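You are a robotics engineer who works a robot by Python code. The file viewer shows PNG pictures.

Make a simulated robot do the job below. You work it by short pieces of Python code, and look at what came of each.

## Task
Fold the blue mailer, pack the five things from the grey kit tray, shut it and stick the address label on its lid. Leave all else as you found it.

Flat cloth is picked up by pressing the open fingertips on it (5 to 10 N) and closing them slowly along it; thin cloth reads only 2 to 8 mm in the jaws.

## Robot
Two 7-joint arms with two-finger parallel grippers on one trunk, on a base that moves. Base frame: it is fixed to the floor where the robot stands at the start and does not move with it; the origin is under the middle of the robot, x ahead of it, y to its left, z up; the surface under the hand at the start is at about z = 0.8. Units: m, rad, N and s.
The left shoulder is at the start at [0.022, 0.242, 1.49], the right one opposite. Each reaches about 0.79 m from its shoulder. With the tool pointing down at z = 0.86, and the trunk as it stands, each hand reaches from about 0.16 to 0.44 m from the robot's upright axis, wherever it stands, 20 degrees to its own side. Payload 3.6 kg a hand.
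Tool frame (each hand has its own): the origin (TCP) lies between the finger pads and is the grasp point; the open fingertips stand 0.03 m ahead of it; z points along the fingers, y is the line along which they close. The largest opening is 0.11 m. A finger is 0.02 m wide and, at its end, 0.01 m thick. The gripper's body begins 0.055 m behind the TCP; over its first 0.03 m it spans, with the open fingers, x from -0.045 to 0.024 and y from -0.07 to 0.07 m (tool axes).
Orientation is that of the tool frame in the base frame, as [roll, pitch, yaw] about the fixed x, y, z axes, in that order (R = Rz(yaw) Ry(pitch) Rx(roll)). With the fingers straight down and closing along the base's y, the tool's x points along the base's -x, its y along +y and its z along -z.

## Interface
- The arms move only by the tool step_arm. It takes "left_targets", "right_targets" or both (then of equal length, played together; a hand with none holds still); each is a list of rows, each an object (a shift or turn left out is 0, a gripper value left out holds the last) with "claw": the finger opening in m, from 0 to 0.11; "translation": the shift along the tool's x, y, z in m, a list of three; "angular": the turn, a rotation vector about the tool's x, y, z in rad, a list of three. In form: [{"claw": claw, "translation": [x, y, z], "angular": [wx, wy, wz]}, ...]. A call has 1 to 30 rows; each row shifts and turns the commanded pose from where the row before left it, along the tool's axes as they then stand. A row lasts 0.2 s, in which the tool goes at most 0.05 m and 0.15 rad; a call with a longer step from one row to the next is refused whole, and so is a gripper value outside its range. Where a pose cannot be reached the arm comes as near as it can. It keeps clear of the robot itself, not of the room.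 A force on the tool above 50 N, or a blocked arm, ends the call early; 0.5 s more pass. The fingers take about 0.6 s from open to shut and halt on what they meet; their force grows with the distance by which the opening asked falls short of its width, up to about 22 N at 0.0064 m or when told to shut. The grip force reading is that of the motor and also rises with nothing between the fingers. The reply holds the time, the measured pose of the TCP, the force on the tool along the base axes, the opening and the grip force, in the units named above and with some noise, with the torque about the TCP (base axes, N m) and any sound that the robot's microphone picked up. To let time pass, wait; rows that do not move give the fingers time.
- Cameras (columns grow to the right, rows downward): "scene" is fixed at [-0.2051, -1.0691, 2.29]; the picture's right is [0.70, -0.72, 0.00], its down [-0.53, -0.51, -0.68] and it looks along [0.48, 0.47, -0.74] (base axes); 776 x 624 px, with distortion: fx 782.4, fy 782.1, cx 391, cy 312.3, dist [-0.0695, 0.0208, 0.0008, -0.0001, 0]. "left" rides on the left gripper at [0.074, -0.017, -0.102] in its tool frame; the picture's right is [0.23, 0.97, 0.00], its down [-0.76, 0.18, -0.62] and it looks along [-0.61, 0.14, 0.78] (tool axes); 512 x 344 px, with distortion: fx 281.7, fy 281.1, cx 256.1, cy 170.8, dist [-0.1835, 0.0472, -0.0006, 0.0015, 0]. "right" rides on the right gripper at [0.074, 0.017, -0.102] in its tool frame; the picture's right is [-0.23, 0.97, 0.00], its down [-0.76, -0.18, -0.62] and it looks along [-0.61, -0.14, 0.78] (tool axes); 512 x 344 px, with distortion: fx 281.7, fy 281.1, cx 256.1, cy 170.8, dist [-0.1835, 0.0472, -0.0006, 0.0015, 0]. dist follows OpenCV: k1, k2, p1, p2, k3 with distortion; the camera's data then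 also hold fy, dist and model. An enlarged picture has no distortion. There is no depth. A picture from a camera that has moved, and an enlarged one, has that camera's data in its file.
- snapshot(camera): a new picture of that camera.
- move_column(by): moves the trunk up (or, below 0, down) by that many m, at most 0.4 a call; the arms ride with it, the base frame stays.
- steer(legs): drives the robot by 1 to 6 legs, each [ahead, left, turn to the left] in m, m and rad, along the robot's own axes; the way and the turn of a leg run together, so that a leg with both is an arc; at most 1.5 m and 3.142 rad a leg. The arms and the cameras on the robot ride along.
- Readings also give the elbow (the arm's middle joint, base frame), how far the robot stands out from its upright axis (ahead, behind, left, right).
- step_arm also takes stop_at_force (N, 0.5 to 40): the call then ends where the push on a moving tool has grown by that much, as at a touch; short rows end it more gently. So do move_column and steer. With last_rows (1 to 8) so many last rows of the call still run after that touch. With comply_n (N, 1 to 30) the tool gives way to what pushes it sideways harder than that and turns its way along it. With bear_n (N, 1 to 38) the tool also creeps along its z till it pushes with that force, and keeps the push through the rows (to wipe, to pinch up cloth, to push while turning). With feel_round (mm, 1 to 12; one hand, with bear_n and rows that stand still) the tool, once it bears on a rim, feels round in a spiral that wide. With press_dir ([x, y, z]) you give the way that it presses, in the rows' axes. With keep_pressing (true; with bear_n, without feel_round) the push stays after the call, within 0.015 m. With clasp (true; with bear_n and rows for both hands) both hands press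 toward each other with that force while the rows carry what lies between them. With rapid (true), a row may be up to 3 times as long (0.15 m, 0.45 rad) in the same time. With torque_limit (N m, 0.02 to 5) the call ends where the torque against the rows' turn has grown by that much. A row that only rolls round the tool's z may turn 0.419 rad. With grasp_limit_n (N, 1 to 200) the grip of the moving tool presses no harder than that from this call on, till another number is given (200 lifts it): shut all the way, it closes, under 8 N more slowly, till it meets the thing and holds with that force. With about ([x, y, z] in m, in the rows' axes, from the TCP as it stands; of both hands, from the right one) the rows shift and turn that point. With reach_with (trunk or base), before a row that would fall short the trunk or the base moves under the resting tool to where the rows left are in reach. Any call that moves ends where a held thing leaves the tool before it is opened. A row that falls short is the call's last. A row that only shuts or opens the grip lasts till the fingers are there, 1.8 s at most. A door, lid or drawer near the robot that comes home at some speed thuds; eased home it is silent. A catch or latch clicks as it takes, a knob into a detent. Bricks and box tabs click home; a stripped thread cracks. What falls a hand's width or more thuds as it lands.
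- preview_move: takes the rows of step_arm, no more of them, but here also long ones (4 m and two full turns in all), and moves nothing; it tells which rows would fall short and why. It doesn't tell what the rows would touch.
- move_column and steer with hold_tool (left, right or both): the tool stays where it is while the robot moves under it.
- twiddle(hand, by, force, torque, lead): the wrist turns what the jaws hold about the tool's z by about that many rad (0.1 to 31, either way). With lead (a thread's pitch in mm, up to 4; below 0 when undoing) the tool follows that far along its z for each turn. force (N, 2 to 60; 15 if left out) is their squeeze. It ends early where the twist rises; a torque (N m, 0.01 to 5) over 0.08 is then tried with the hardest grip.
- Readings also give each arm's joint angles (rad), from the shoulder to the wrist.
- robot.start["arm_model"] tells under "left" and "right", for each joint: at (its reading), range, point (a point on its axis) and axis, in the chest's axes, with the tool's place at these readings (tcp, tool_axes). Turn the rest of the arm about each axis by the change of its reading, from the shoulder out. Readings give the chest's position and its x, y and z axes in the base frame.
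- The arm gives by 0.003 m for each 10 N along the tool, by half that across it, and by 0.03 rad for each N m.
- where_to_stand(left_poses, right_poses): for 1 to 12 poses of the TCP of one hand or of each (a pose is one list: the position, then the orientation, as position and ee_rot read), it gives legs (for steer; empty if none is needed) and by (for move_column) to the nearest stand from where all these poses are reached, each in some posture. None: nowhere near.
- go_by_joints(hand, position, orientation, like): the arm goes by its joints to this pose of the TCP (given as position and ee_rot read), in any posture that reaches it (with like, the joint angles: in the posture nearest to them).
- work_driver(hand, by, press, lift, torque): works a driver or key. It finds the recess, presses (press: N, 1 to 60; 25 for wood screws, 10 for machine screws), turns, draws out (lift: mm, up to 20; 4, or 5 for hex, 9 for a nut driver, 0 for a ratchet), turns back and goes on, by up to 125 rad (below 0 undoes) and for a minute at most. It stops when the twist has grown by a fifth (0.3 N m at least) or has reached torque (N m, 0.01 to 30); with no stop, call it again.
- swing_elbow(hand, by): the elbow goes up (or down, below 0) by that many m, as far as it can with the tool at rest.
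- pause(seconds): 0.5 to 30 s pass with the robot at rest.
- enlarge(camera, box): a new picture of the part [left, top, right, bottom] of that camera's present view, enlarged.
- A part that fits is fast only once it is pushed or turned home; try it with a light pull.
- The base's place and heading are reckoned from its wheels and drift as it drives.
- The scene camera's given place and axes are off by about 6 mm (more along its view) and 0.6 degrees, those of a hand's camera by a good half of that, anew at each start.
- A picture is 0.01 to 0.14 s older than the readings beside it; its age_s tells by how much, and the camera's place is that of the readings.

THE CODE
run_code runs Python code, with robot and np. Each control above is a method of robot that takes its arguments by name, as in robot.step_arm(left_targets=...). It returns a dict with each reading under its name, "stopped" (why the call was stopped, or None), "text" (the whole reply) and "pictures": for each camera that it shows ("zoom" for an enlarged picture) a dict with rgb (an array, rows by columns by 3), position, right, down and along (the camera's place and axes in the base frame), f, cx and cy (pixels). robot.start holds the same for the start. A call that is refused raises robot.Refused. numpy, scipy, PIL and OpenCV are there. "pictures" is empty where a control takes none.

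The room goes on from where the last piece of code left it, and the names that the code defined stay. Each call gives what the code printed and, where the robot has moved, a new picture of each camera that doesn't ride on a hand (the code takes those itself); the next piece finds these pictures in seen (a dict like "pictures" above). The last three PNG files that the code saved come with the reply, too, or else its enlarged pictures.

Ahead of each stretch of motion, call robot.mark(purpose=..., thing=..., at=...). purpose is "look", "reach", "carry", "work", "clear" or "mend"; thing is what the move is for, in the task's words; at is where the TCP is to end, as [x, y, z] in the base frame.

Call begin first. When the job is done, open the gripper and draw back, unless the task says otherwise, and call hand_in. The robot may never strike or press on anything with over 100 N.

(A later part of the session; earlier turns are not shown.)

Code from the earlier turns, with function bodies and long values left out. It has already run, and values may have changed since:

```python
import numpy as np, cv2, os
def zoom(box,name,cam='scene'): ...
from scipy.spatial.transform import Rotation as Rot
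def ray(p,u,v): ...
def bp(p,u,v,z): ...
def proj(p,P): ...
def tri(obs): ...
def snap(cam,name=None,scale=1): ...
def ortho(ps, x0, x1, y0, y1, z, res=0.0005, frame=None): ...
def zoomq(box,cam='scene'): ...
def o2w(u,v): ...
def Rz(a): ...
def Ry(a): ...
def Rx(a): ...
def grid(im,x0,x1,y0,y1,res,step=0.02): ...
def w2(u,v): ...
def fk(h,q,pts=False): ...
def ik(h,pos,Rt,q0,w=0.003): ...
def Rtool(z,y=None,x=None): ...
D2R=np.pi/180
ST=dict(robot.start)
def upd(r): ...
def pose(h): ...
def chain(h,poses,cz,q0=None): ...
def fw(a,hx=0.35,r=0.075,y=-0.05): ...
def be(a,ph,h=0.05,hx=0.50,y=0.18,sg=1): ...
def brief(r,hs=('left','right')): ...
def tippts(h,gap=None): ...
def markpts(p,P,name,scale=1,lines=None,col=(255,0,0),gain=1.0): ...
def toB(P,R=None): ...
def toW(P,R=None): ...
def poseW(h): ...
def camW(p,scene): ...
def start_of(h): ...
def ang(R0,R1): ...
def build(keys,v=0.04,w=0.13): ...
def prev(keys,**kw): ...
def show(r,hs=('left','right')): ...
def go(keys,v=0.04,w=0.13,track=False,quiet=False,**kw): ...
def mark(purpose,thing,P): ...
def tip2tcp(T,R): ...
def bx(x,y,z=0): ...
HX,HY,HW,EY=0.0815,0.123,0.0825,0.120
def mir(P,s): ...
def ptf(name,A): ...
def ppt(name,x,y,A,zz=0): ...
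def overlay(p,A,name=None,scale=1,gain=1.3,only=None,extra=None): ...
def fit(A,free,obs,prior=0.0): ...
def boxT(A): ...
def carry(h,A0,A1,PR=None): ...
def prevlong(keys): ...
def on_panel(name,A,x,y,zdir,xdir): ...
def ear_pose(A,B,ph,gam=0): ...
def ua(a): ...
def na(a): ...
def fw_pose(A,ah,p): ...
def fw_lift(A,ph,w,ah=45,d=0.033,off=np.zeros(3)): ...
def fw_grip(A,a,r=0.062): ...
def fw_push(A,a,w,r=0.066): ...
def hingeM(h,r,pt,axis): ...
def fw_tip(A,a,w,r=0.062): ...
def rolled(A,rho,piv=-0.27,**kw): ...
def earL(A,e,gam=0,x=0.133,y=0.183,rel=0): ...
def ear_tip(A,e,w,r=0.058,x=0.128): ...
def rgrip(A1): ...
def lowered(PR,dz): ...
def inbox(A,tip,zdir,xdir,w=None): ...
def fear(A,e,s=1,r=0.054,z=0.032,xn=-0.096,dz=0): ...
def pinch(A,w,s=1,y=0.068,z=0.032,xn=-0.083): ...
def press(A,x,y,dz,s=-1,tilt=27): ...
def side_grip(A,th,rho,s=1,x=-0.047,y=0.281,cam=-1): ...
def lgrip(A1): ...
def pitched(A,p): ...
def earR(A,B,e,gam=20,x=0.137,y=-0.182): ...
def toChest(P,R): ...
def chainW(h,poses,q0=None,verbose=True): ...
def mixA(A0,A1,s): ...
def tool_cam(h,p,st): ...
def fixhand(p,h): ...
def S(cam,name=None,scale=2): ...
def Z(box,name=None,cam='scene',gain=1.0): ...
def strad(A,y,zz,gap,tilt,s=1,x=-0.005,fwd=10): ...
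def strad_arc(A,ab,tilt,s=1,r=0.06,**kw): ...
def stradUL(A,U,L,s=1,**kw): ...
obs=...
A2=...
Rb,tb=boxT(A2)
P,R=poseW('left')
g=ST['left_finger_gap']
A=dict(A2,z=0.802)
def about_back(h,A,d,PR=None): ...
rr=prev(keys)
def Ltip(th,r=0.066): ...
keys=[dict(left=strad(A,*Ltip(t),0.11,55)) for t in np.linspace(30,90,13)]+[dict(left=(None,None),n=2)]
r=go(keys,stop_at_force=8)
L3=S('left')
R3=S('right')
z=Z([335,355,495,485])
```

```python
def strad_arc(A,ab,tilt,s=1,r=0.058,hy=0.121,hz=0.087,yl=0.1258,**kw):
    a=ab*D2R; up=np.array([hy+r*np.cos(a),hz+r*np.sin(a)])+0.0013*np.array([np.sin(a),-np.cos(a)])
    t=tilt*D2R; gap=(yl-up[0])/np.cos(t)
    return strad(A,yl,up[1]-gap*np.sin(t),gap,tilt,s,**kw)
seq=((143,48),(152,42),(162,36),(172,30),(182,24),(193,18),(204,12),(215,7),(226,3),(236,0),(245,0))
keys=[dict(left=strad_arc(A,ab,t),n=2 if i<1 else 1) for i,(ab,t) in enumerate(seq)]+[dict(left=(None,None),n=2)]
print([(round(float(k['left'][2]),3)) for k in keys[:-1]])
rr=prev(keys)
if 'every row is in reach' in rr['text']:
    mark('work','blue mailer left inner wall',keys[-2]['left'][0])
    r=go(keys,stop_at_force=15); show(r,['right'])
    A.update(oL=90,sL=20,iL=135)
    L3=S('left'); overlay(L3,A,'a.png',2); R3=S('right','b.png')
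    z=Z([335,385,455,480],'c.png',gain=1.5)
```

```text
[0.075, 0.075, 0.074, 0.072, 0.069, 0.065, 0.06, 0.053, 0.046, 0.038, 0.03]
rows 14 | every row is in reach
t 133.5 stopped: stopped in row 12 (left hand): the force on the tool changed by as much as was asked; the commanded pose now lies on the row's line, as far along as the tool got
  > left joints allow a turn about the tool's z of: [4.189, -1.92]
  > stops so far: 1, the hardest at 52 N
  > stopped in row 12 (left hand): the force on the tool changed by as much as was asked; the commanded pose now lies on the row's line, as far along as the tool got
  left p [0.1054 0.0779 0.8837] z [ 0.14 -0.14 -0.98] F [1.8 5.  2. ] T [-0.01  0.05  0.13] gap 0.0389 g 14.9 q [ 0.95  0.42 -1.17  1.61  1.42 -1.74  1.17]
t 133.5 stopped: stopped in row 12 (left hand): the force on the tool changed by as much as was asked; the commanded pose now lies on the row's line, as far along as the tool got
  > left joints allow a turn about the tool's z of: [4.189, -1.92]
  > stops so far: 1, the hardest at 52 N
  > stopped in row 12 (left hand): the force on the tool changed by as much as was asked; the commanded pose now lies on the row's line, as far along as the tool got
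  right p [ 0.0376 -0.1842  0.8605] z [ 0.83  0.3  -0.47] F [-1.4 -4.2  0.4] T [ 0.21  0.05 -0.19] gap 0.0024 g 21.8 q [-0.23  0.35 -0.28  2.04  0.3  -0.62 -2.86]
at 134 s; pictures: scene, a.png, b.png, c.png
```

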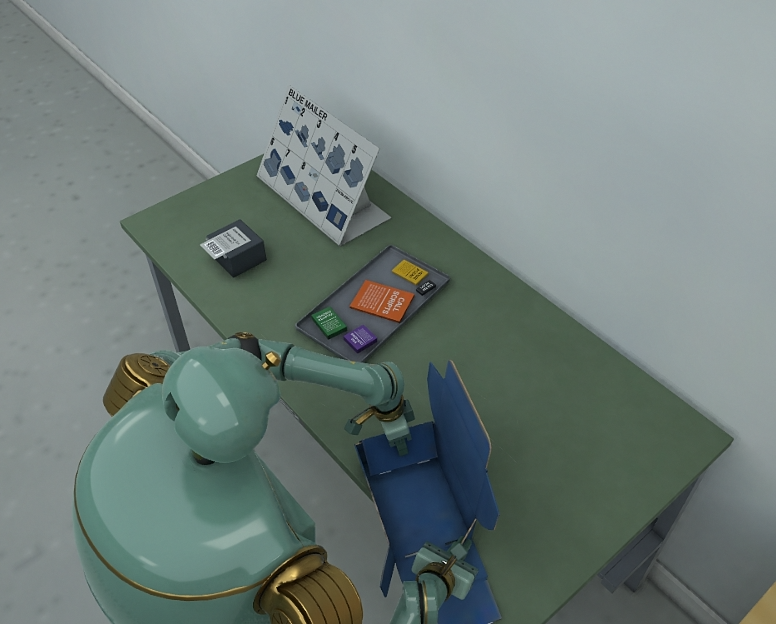

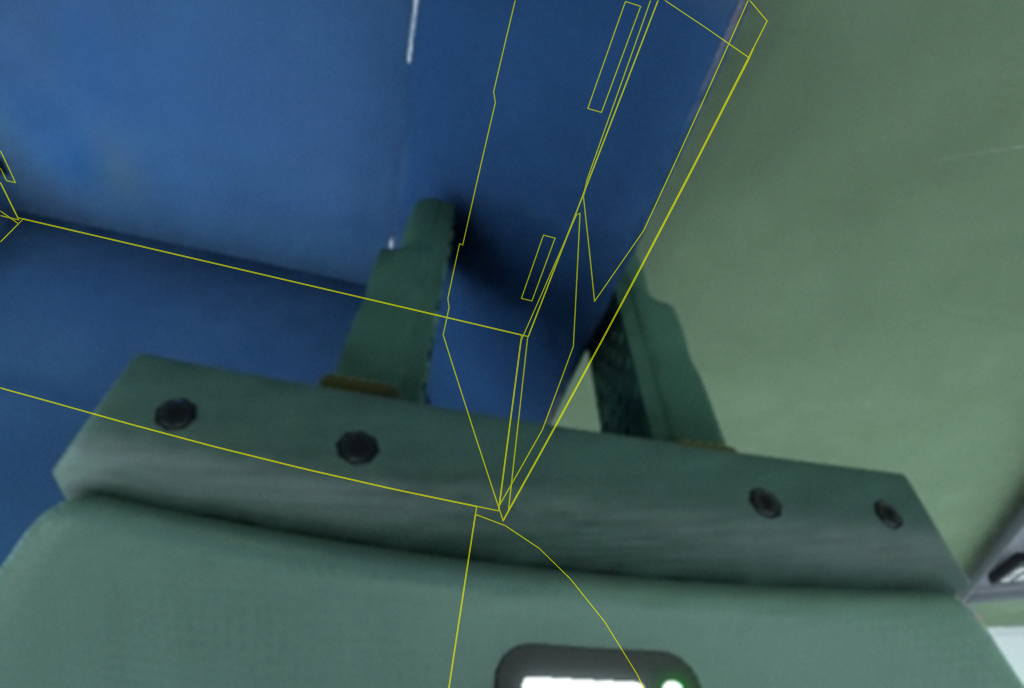

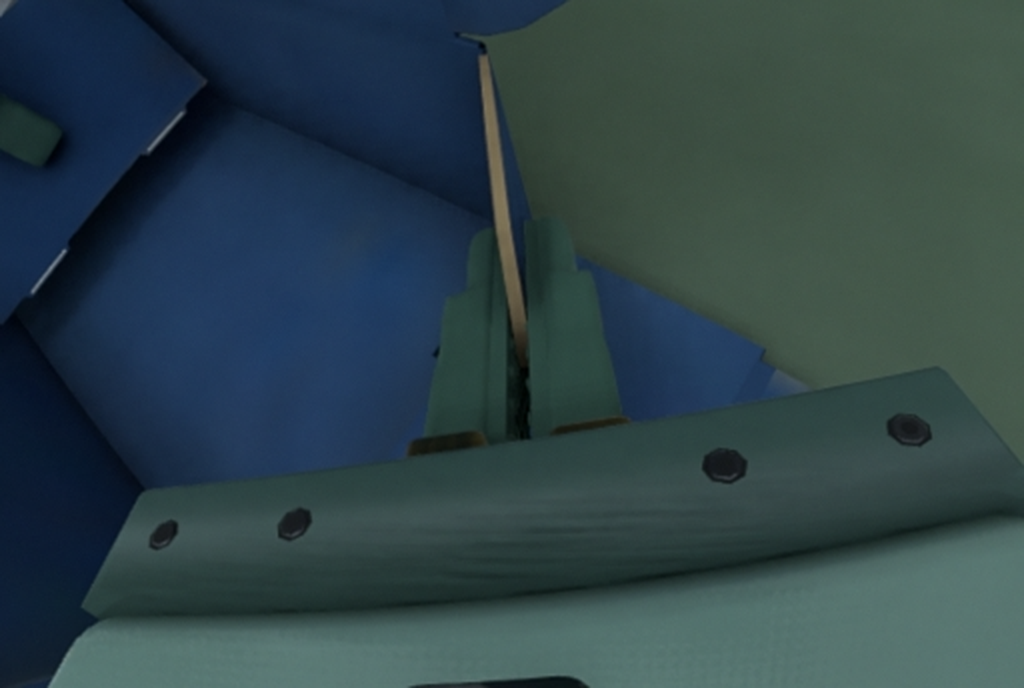

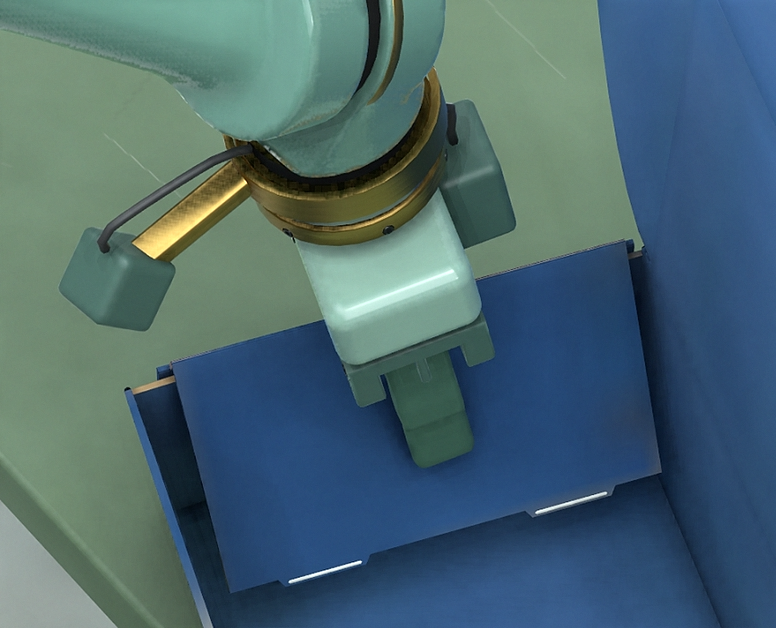

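```python
z1=Z([345,430,385,470],'a.png',gain=1.6); z2=Z([415,410,455,450],'b.png',gain=1.6)
obs=[(z,1,231,591,'iL',-0.0755,0.2935),(z,1,661,472,'iL',0.0755,0.2935),(z,1,173,365,'iL',-0.0785,0.2125),(z,1,627,243,'iL',0.0785,0.2125),(z,1,158,369,'oL',-0.0828,0.206),(z,1,634,241,'oL',0.0828,0.206),(z,1,134,391,'eFL',-0.162,0.12),(z,1,645,251,'eBL',0.162,0.12),
(R3,2,207,81,'iL',0.0755,0.2935),(R3,2,484,55,'eBR',0.162,-0.12),(R3,2,765,350,'oR',0.0828,-0.206),(R3,2,20,320,'base',-HX,0.12),(R3,2,168,134,'iL',0.043,0.2955),(R3,2,50,272,'iL',-0.043,0.2955)]
A2=fit(dict(A,sL=20,iL=115),['x','y','yaw','F','B','oL','sL','iL'],obs,prior=0.02)
overlay(z,A2,'c.png',gain=1.5)
Rb,tb=boxT(A2); P,R=poseW('left'); g=ST['left_finger_gap']
for sy in (1,-1): print('tip',Rb.T@(P+R@np.array([0,sy*g/2,0.03])-tb))
```

```text
{'x': 0.066, 'y': -0.0255, 'yaw': -22.0325, 'F': 81.5749, 'B': 87.8613, 'oL': 89.1639, 'sL': 29.049, 'iL': 112.4892} res mm [ 1.2  0.3  1.2 -0.7  1.1 -0.6  0.3 -1.   1.2 -0.1  0.7 -0.6  0.3  0.7 -0.   0.5 -0.5  1.6  1.3  1.   1.3 -0.6 -5.2 -2.3 -1.5  0.6 -0.3  2.2]
tip [0.0035 0.1279 0.0509]
tip [0.0026 0.0891 0.0536]
at 134 s; pictures: a.png, b.png, c.png
```

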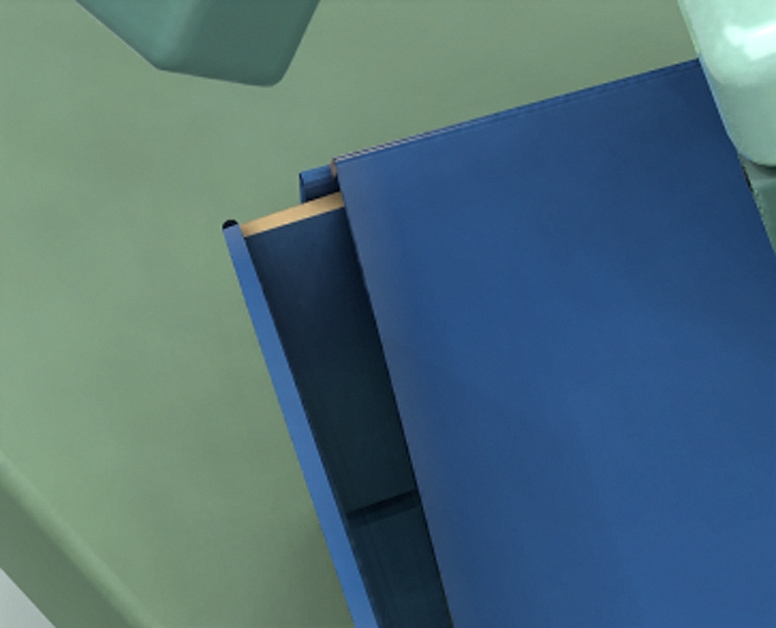

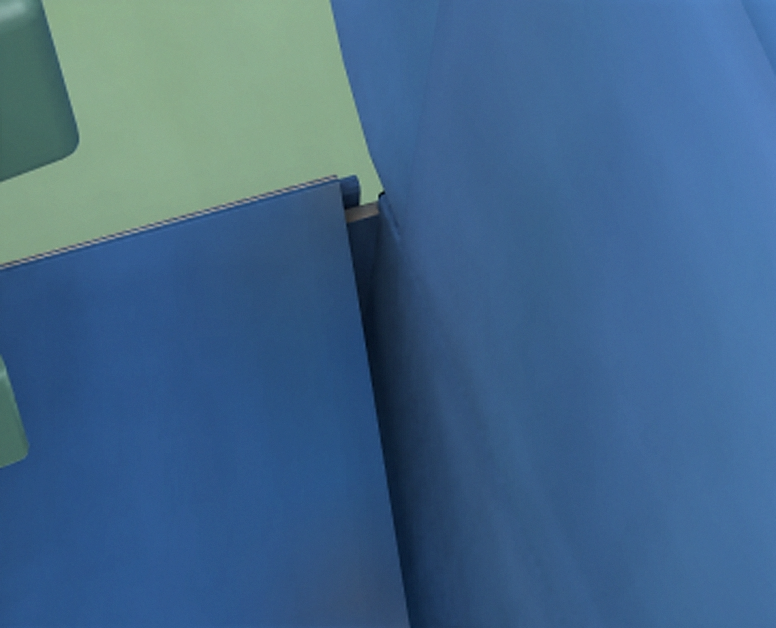

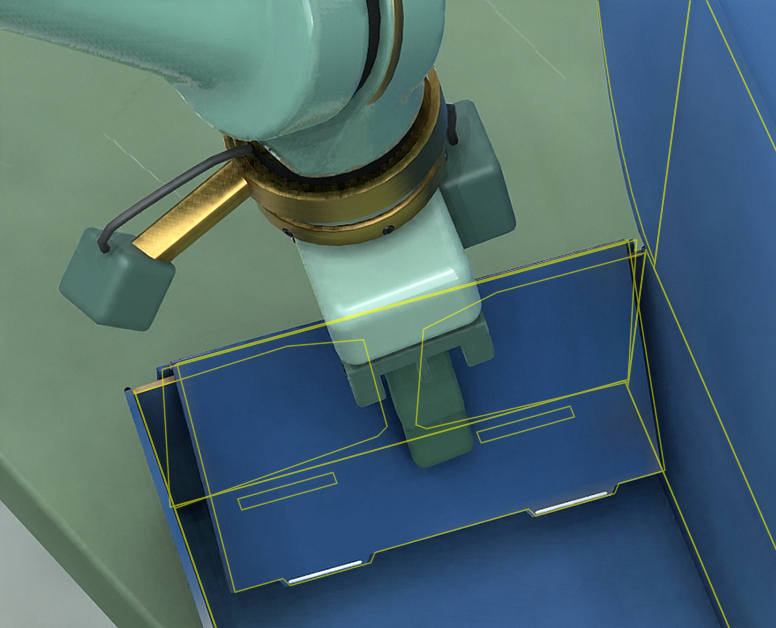

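```python
A=dict(A2,z=0.802)
keys=[dict(left=strad(A,0.1275,0.047,0.034,2,x=0.002),n=2),dict(left=strad(A,0.127,0.043,0.028,0,x=0.002),n=2),dict(left=(None,None),n=3)]
mark('work','blue mailer left inner wall',keys[-2]['left'][0])
r=go(keys,stop_at_force=30); show(r,['right'])
R3=S('right','b.png')
z=Z([335,385,455,480],'c.png',gain=1.5); z1=Z([345,430,385,470],'a.png',gain=1.6)
Rb,tb=boxT(A); P,R=poseW('left'); g=ST['left_finger_gap']
for sy in (1,-1): print('tip',Rb.T@(P+R@np.array([0,sy*g/2,0.03])-tb))
```

```text
t 136.1 stopped: None
  > left joints allow a turn about the tool's z of: [4.189, -2.269]
  > stops so far: 1, the hardest at 52 N
  left p [0.107  0.0798 0.879 ] z [ 0.16 -0.06 -0.98] F [ 3.1  5.9 13.8] T [-0.07  0.02  0.01] gap 0.0312 g 12.4 q [ 0.96  0.39 -1.21  1.59  1.38 -1.8   1.24]
t 136.1 stopped: None
  > left joints allow a turn about the tool's z of: [4.189, -2.269]
  > stops so far: 1, the hardest at 52 N
  right p [ 0.0377 -0.1841  0.8603] z [ 0.83  0.3  -0.47] F [-0.6 -2.9 -2. ] T [ 0.26  0.1  -0.16] gap 0.0024 g 22.3 q [-0.23  0.35 -0.28  2.04  0.3  -0.62 -2.86]
tip [0.0037 0.1287 0.0475]
tip [0.0036 0.0975 0.0474]
at 137 s; pictures: scene, b.png, c.png, a.png
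```

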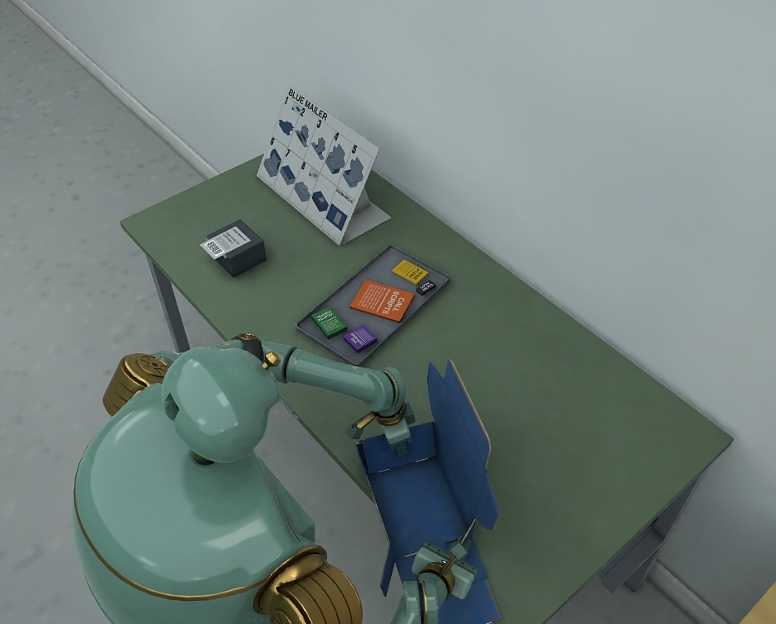

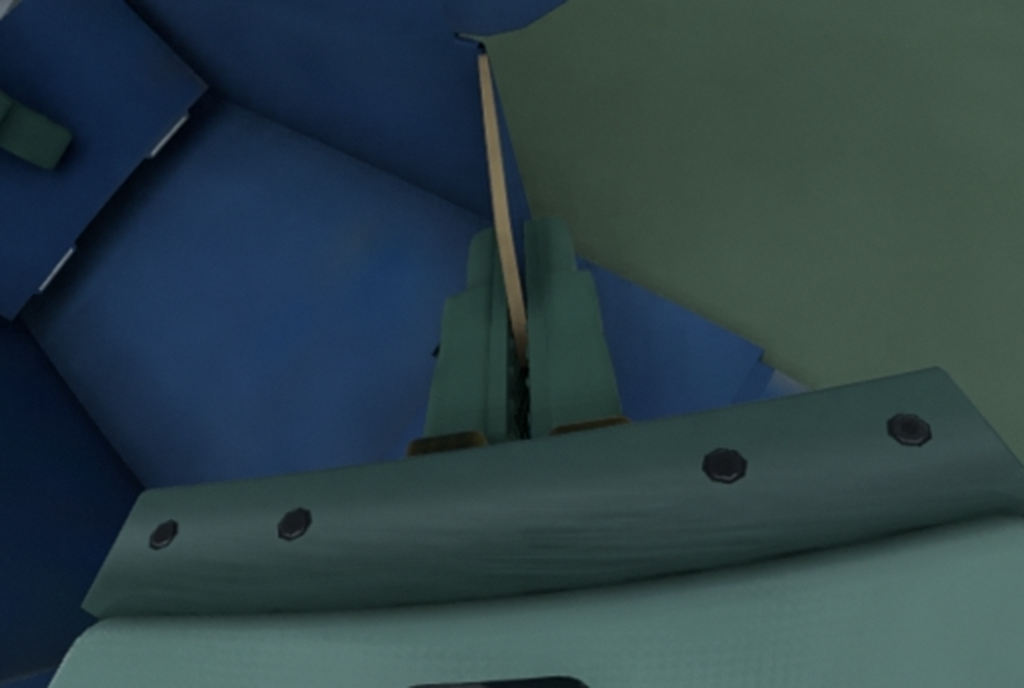

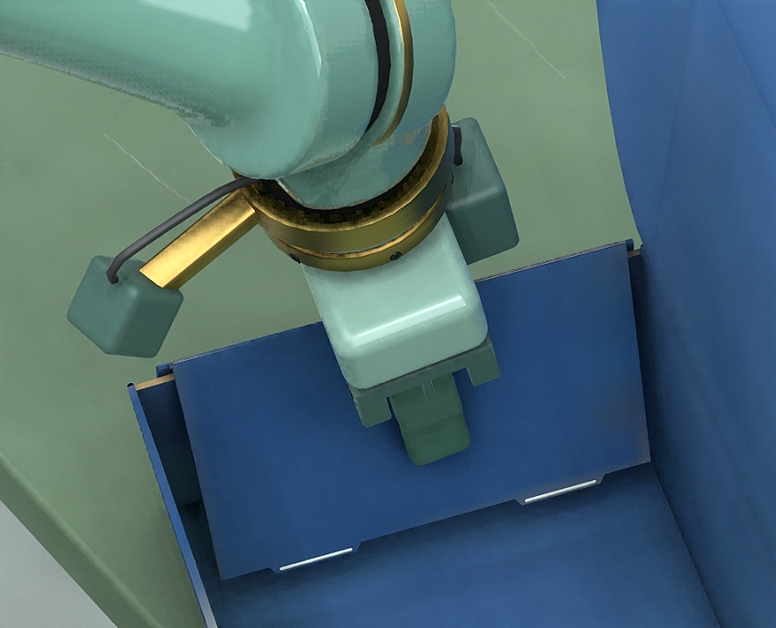

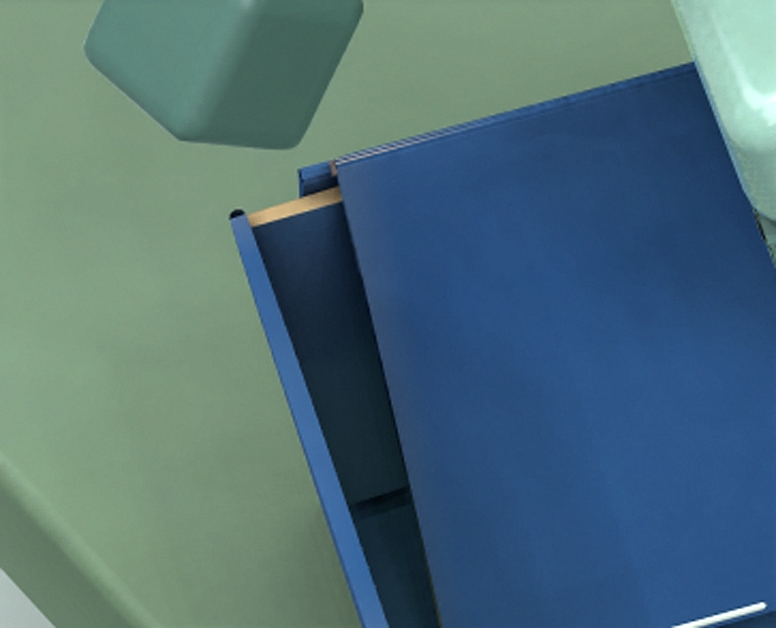

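```python
keys=[dict(left=strad(A,0.127,0.044,0.022,0,x=0.002),n=2),dict(left=strad(A,0.1265,0.042,0.014,0,x=0.002),n=2),dict(left=(None,None),n=3)]
r=go(keys,stop_at_force=25); show(r,['right'])
R3=S('right','b.png')
z=Z([335,385,455,480],'c.png',gain=1.5); z1=Z([345,430,385,470],'a.png',gain=1.6)
Rb,tb=boxT(A); P,R=poseW('left'); g=ST['left_finger_gap']
for sy in (1,-1): print('tip',Rb.T@(P+R@np.array([0,sy*g/2,0.03])-tb))
```

```text
t 138.1 stopped: None
  > left joints allow a turn about the tool's z of: [4.189, -2.269]
  > stops so far: 1, the hardest at 52 N
  left p [0.1083 0.0868 0.8726] z [ 0.16 -0.07 -0.98] F [5.8 3.8 9.3] T [-0.13 -0.03  0.06] gap 0.0175 g 13.4 q [ 0.95  0.41 -1.2   1.59  1.37 -1.77  1.21]
t 138.1 stopped: None
  > left joints allow a turn about the tool's z of: [4.189, -2.269]
  > stops so far: 1, the hardest at 52 N
  right p [ 0.0378 -0.1843  0.8605] z [ 0.83  0.3  -0.47] F [-0.4 -4.  -0.8] T [ 0.21  0.12 -0.15] gap 0.0024 g 21.4 q [-0.23  0.35 -0.28  2.04  0.3  -0.63 -2.86]
tip [0.0023 0.1287 0.0411]
tip [0.0023 0.1112 0.0411]
at 139 s; pictures: scene, b.png, c.png, a.png
```

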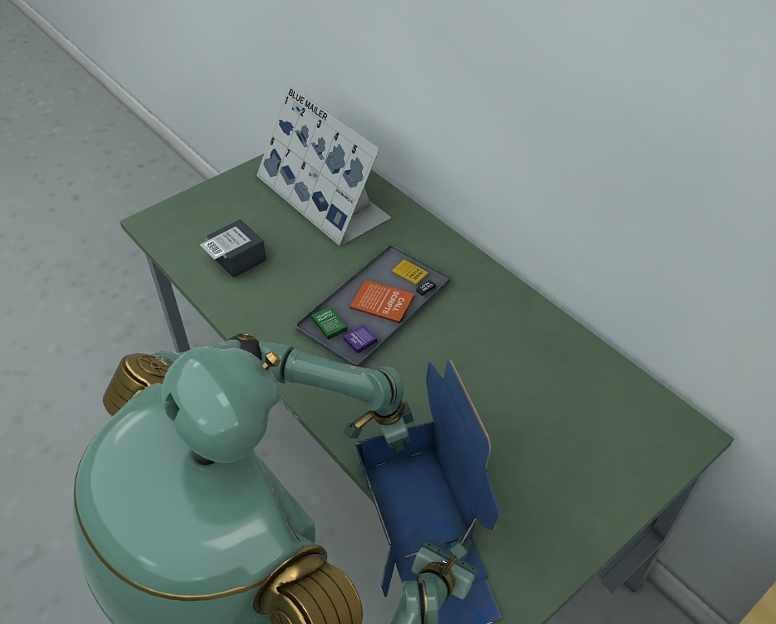

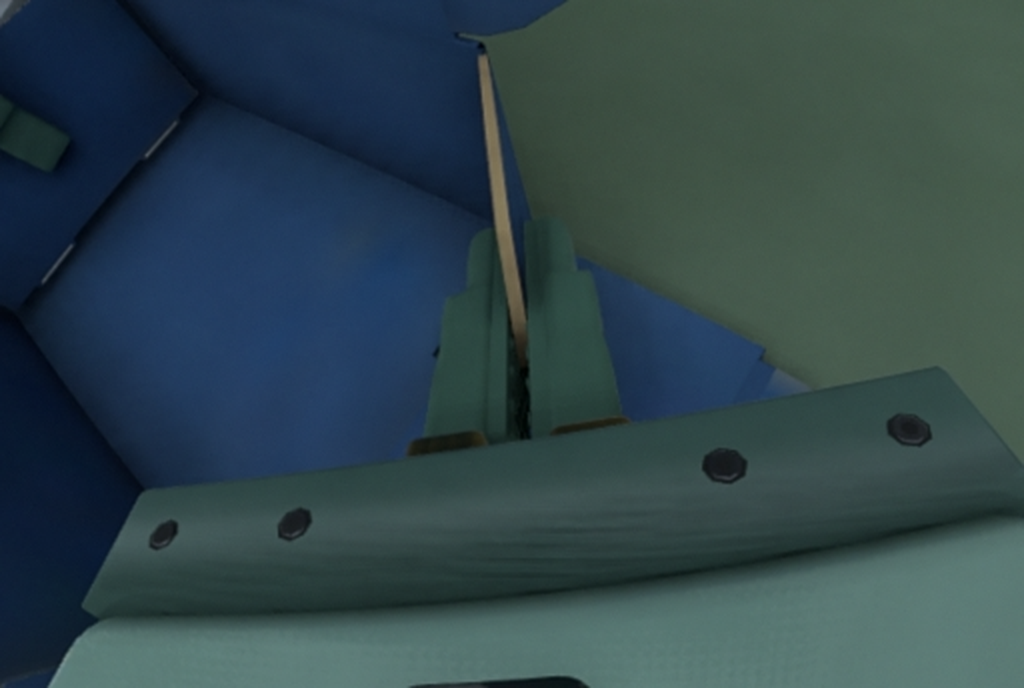

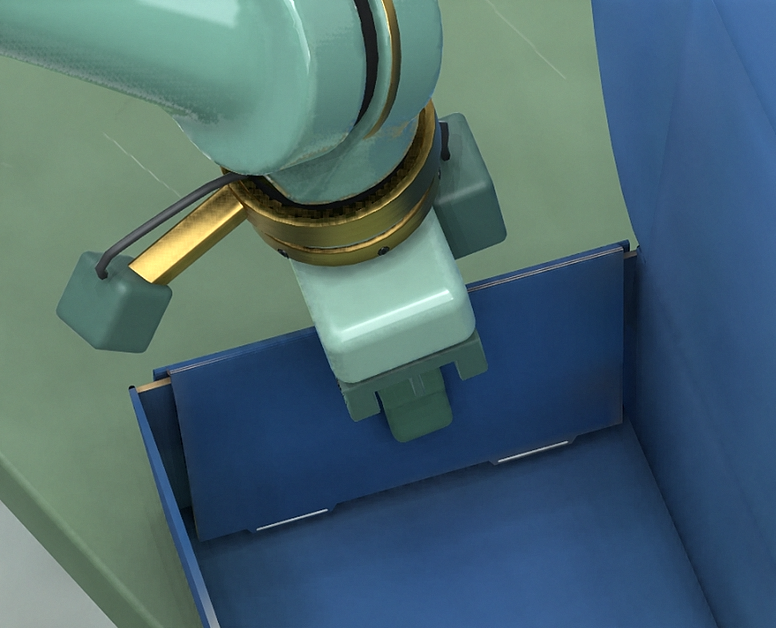

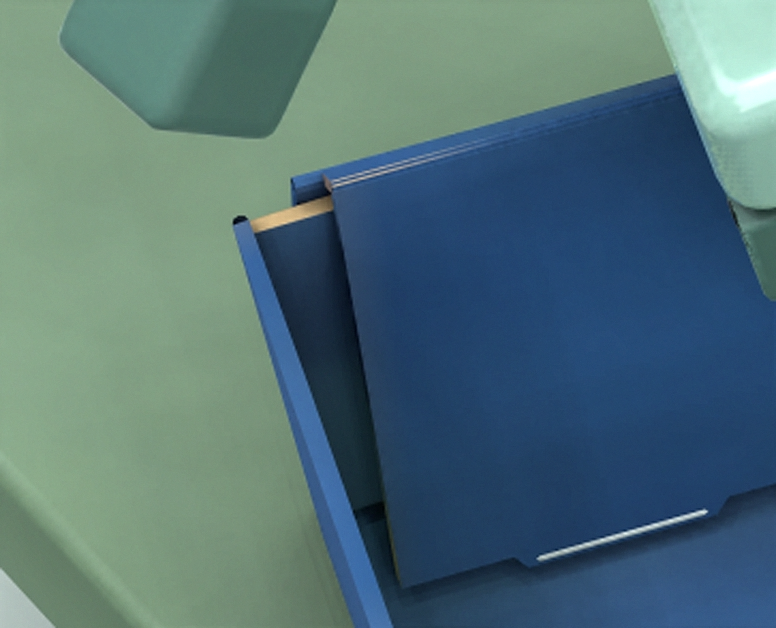

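```python
P,R=poseW('left'); Rb,tb=boxT(A)
keys=[dict(left=(P+Rb@[0,0.001,-0.003],R,0.009),n=2),dict(left=(P+Rb@[0,0.002,-0.006],R,0.0),n=2),dict(left=(None,None,0.0),n=4)]
r=go(keys,stop_at_force=25); show(r,['right']); print(r['text'])
R3=S('right','b.png')
z=Z([335,385,455,480],'c.png',gain=1.5); z1=Z([345,430,385,470],'a.png',gain=1.6)
P,R=poseW('left'); g=ST['left_finger_gap']
for sy in (1,-1): print('tip',Rb.T@(P+R@np.array([0,sy*g/2,0.03])-tb))
```

```text
t 140.3 stopped: None
  > left joints allow a turn about the tool's z of: [4.189, -2.269]
  > stops so far: 1, the hardest at 52 N
  left p [0.1085 0.0894 0.8708] z [ 0.16 -0.07 -0.98] F [ 1.5  6.9 16.2] T [-0.13 -0.06  0.07] gap 0.0088 g 15.1 q [ 0.94  0.42 -1.2   1.58  1.36 -1.76  1.19]
t 140.3 stopped: None
  > left joints allow a turn about the tool's z of: [4.189, -2.269]
  > stops so far: 1, the hardest at 52 N
  right p [ 0.0388 -0.1852  0.8596] z [ 0.83  0.3  -0.47] F [-0.2 -4.7 -1. ] T [ 0.14  0.11 -0.29] gap 0.0024 g 22.2 q [-0.23  0.35 -0.28  2.04  0.3  -0.63 -2.86]
time_s: 140.3
left_position: [0.487, -0.422, 0.8708]
left_ee_rot: [3.14, 0.177, 2.649]
left_wrist_force: [2.2, 6.7, 16.2]
left_mean force: [2.51, 6.08, 15.97]
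left_torque: [-0.14, -0.05, 0.07]
left_finger_gap: 0.0088
left_grasp_force: 15.1
left_joint angles: [0.944, 0.415, -1.201, 1.583, 1.361, -1.761, 1.192]
left_elbow: [0.3164, -0.1532, 1.0672]
right_position: [0.3899, -0.6882, 0.8596]
right_ee_rot: [-3.104, -1.083, 0.198]
right_wrist_force: [-0.7, -4.7, -1.0]
right_mean force: [-0.6, -4.94, -1.43]
right_torque: [0.15, 0.1, -0.29]
right_finger_gap: 0.0024
right_grasp_force: 22.2
right_joint angles: [-0.229, 0.349, -0.276, 2.037, 0.302, -0.627, -2.862]
right_elbow: [-0.0509, -0.8057, 0.9654]
left joints allow a turn about the tool's z of: [4.189, -2.269]
trunk travel left (down, up): [-0.369, 0.394]
robot x, y, heading: [-0.0029, -0.4625, -0.107]
stands out: [0.519, 0.275, 0.415, 0.407]
chest position: [0.0294, -0.4708, 1.255]
chest axes: [[0.9903, -0.1038, -0.0926], [0.1042, 0.9946, 0.0001], [0.0921, -0.0098, 0.9957]]
stops so far: 1, the hardest at 52 N
tip [0.0016 0.1269 0.0393]
tip [0.0015 0.1181 0.0393]
at 140 s; pictures: scene, b.png, c.png, a.png
```

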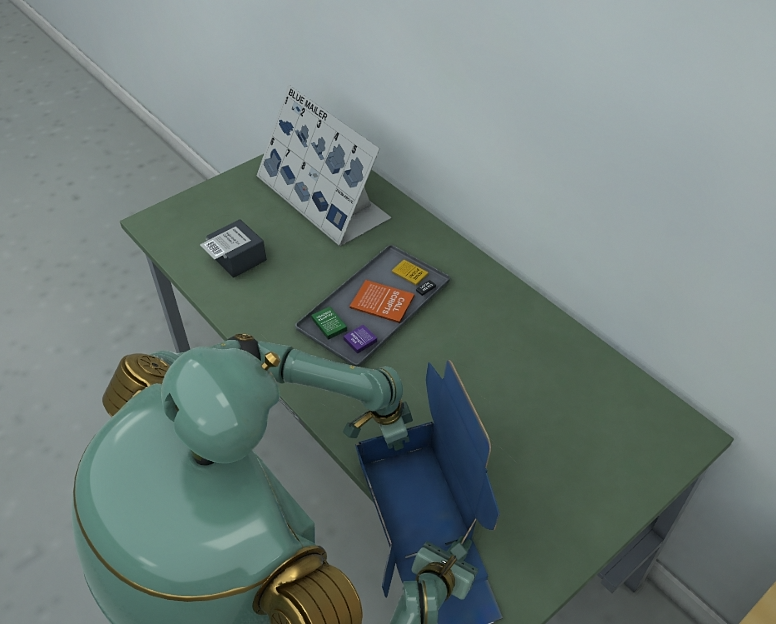

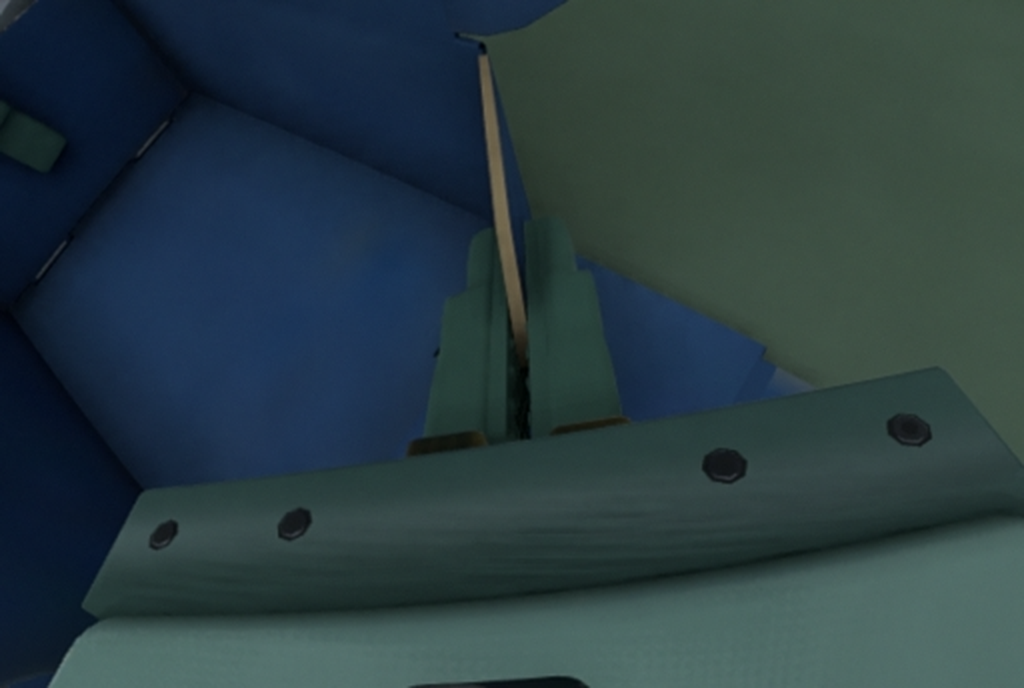

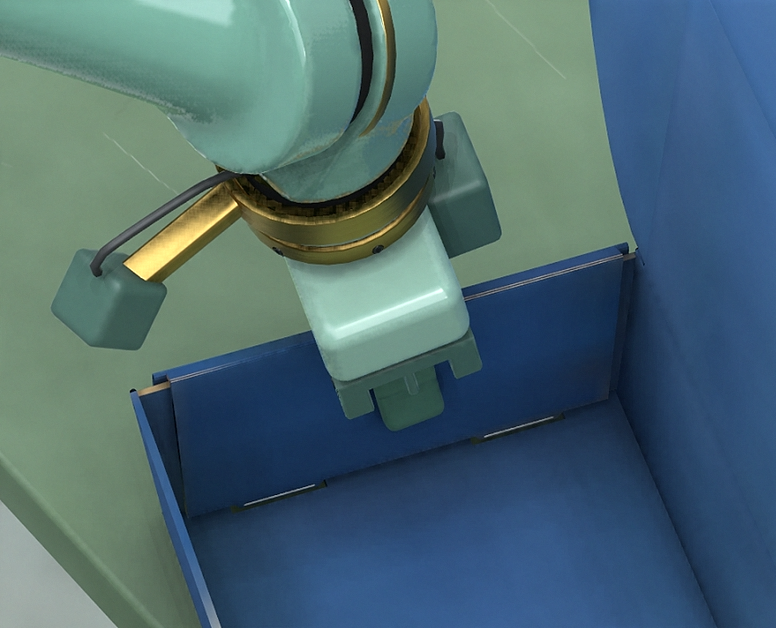

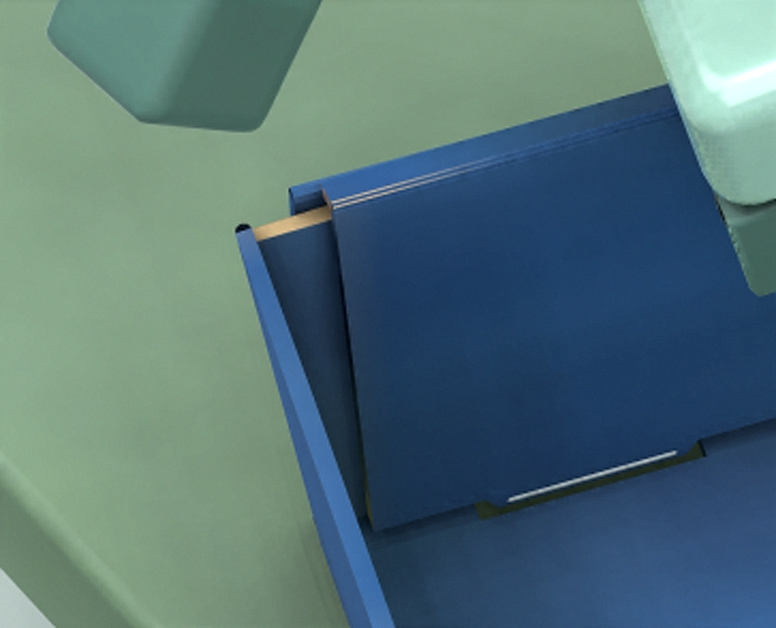

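```python
P,R=poseW('left')
keys=[dict(left=(P+Rb@[0,0.0005,0.0],R,0.0),n=2),dict(left=(P+Rb@[0.008,0.001,-0.028],R,0.0),v=0.004),dict(left=(None,None,0.0),n=2)]
mark('work','blue mailer left inner wall',keys[1]['left'][0])
r=go(keys,stop_at_force=22,grasp_limit_n=7); show(r,['right'])
R3=S('right','b.png')
z=Z([335,385,455,480],'c.png',gain=1.5); z1=Z([345,430,385,470],'a.png',gain=1.6)
P,R=poseW('left'); g=ST['left_finger_gap']
for sy in (1,-1): print('tip',Rb.T@(P+R@np.array([0,sy*g/2,0.03])-tb))
```

```text
t 142.9 stopped: None
  > left joints allow a turn about the tool's z of: [4.189, -2.443]
  > stops so far: 1, the hardest at 52 N
  left p [0.1153 0.0895 0.8381] z [ 0.16 -0.07 -0.99] F [-0.2  7.1 11.5] T [-0.15  0.13 -0.02] gap 0.0091 g 6.8 q [ 0.91  0.38 -1.21  1.47  1.29 -1.66  1.1 ]
t 142.9 stopped: None
  > left joints allow a turn about the tool's z of: [4.189, -2.443]
  > stops so far: 1, the hardest at 52 N
  right p [ 0.0386 -0.1833  0.8608] z [ 0.83  0.3  -0.47] F [-0.7 -4.  -0.1] T [ 0.18  0.1  -0.14] gap 0.0024 g 21.8 q [-0.23  0.35 -0.28  2.04  0.3  -0.62 -2.86]
tip [0.0077 0.1296 0.0065]
tip [0.0076 0.1205 0.0065]
at 143 s; pictures: scene, b.png, c.png, a.png
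```

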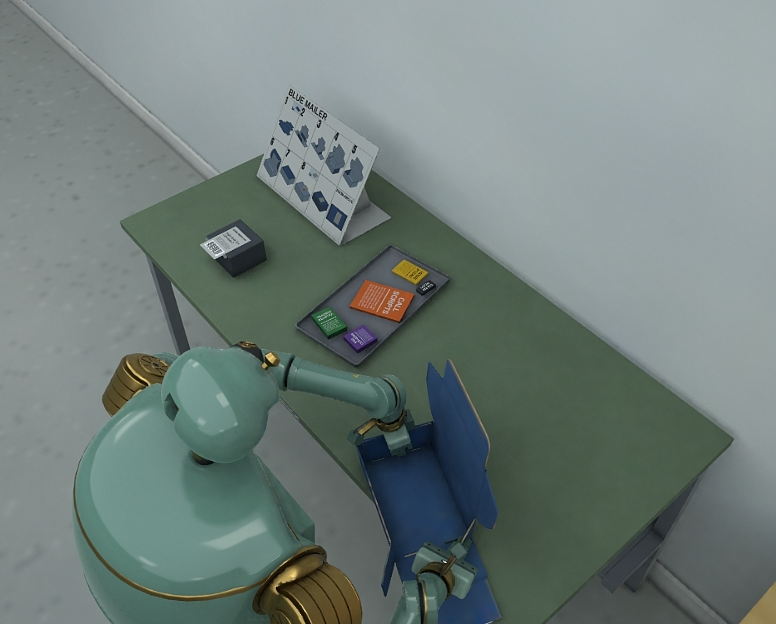

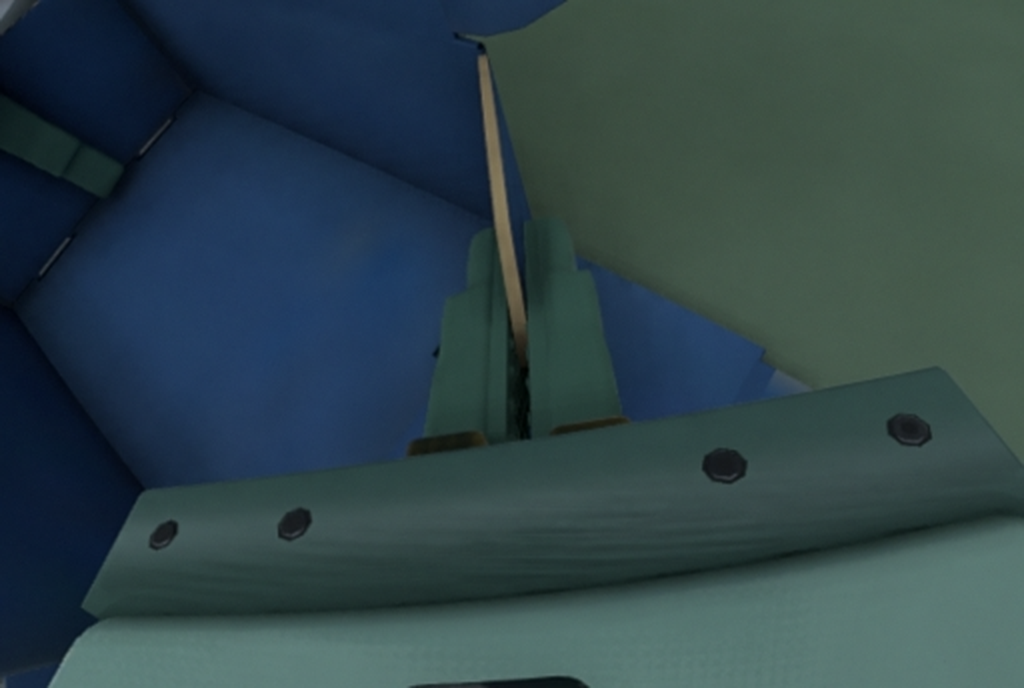

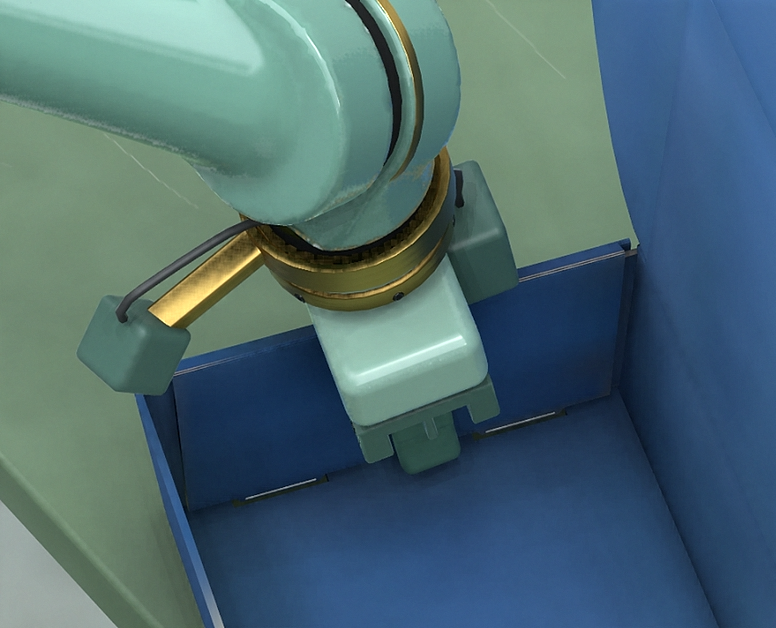

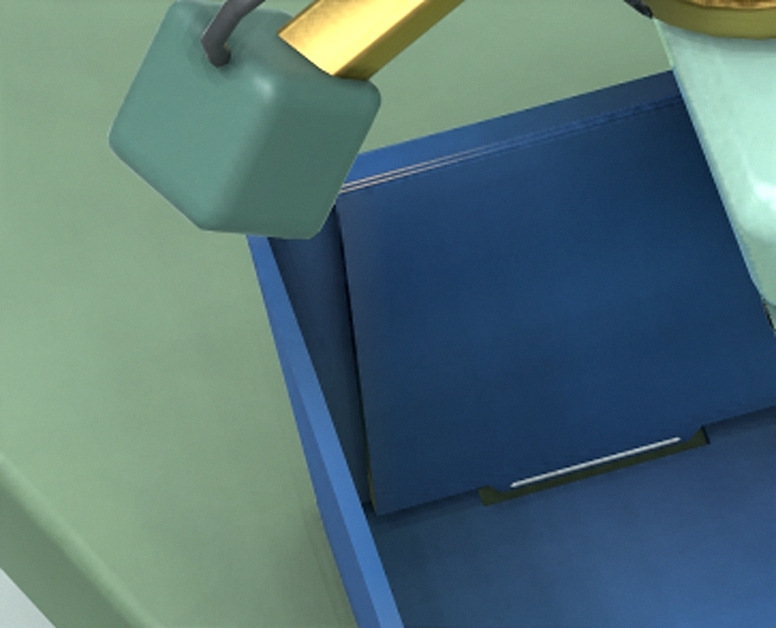

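```python
P,R=poseW('left'); tip=P+0.03*R[:,2]
Q=Rot.from_rotvec(-Rb[:,1]*5.5*D2R).as_matrix(); R2_=Q@R; print(Rb.T@R2_[:,2])
P2=tip+Rb@[0.004,0.0005,-0.004]-0.03*R2_[:,2]
keys=[dict(left=(P2,R2_,0.0),n=6),dict(left=(None,None,0.0),n=3)]
r=go(keys,stop_at_force=20); show(r,['right'])
R3=S('right','b.png')
z=Z([335,385,455,480],'c.png',gain=1.5); z1=Z([345,430,385,470],'a.png',gain=1.6)
P,R=poseW('left'); g=ST['left_finger_gap']
for sy in (1,-1): print('tip',Rb.T@(P+R@np.array([0,sy*g/2,0.03])-tb))
```

```text
[ 0.2638 -0.0016 -0.9646]
t 144.9 stopped: None
  > left joints allow a turn about the tool's z of: [4.189, -2.443]
  > stops so far: 1, the hardest at 52 N
  left p [0.1177 0.0864 0.8372] z [ 0.22 -0.09 -0.97] F [ 4.3  4.8 21.1] T [0.3  1.07 0.09] gap 0.0091 g 7.3 q [ 0.89  0.4  -1.2   1.5   1.21 -1.6   1.09]
t 144.9 stopped: None
  > left joints allow a turn about the tool's z of: [4.189, -2.443]
  > stops so far: 1, the hardest at 52 N
  right p [ 0.0381 -0.1835  0.8608] z [ 0.83  0.3  -0.47] F [-2.3 -3.7 -0.7] T [ 0.17  0.1  -0.15] gap 0.0024 g 22.1 q [-0.23  0.35 -0.28  2.04  0.3  -0.62 -2.86]
tip [0.013  0.1277 0.0061]
tip [0.0129 0.1186 0.006 ]
at 145 s; pictures: scene, b.png, c.png, a.png
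```

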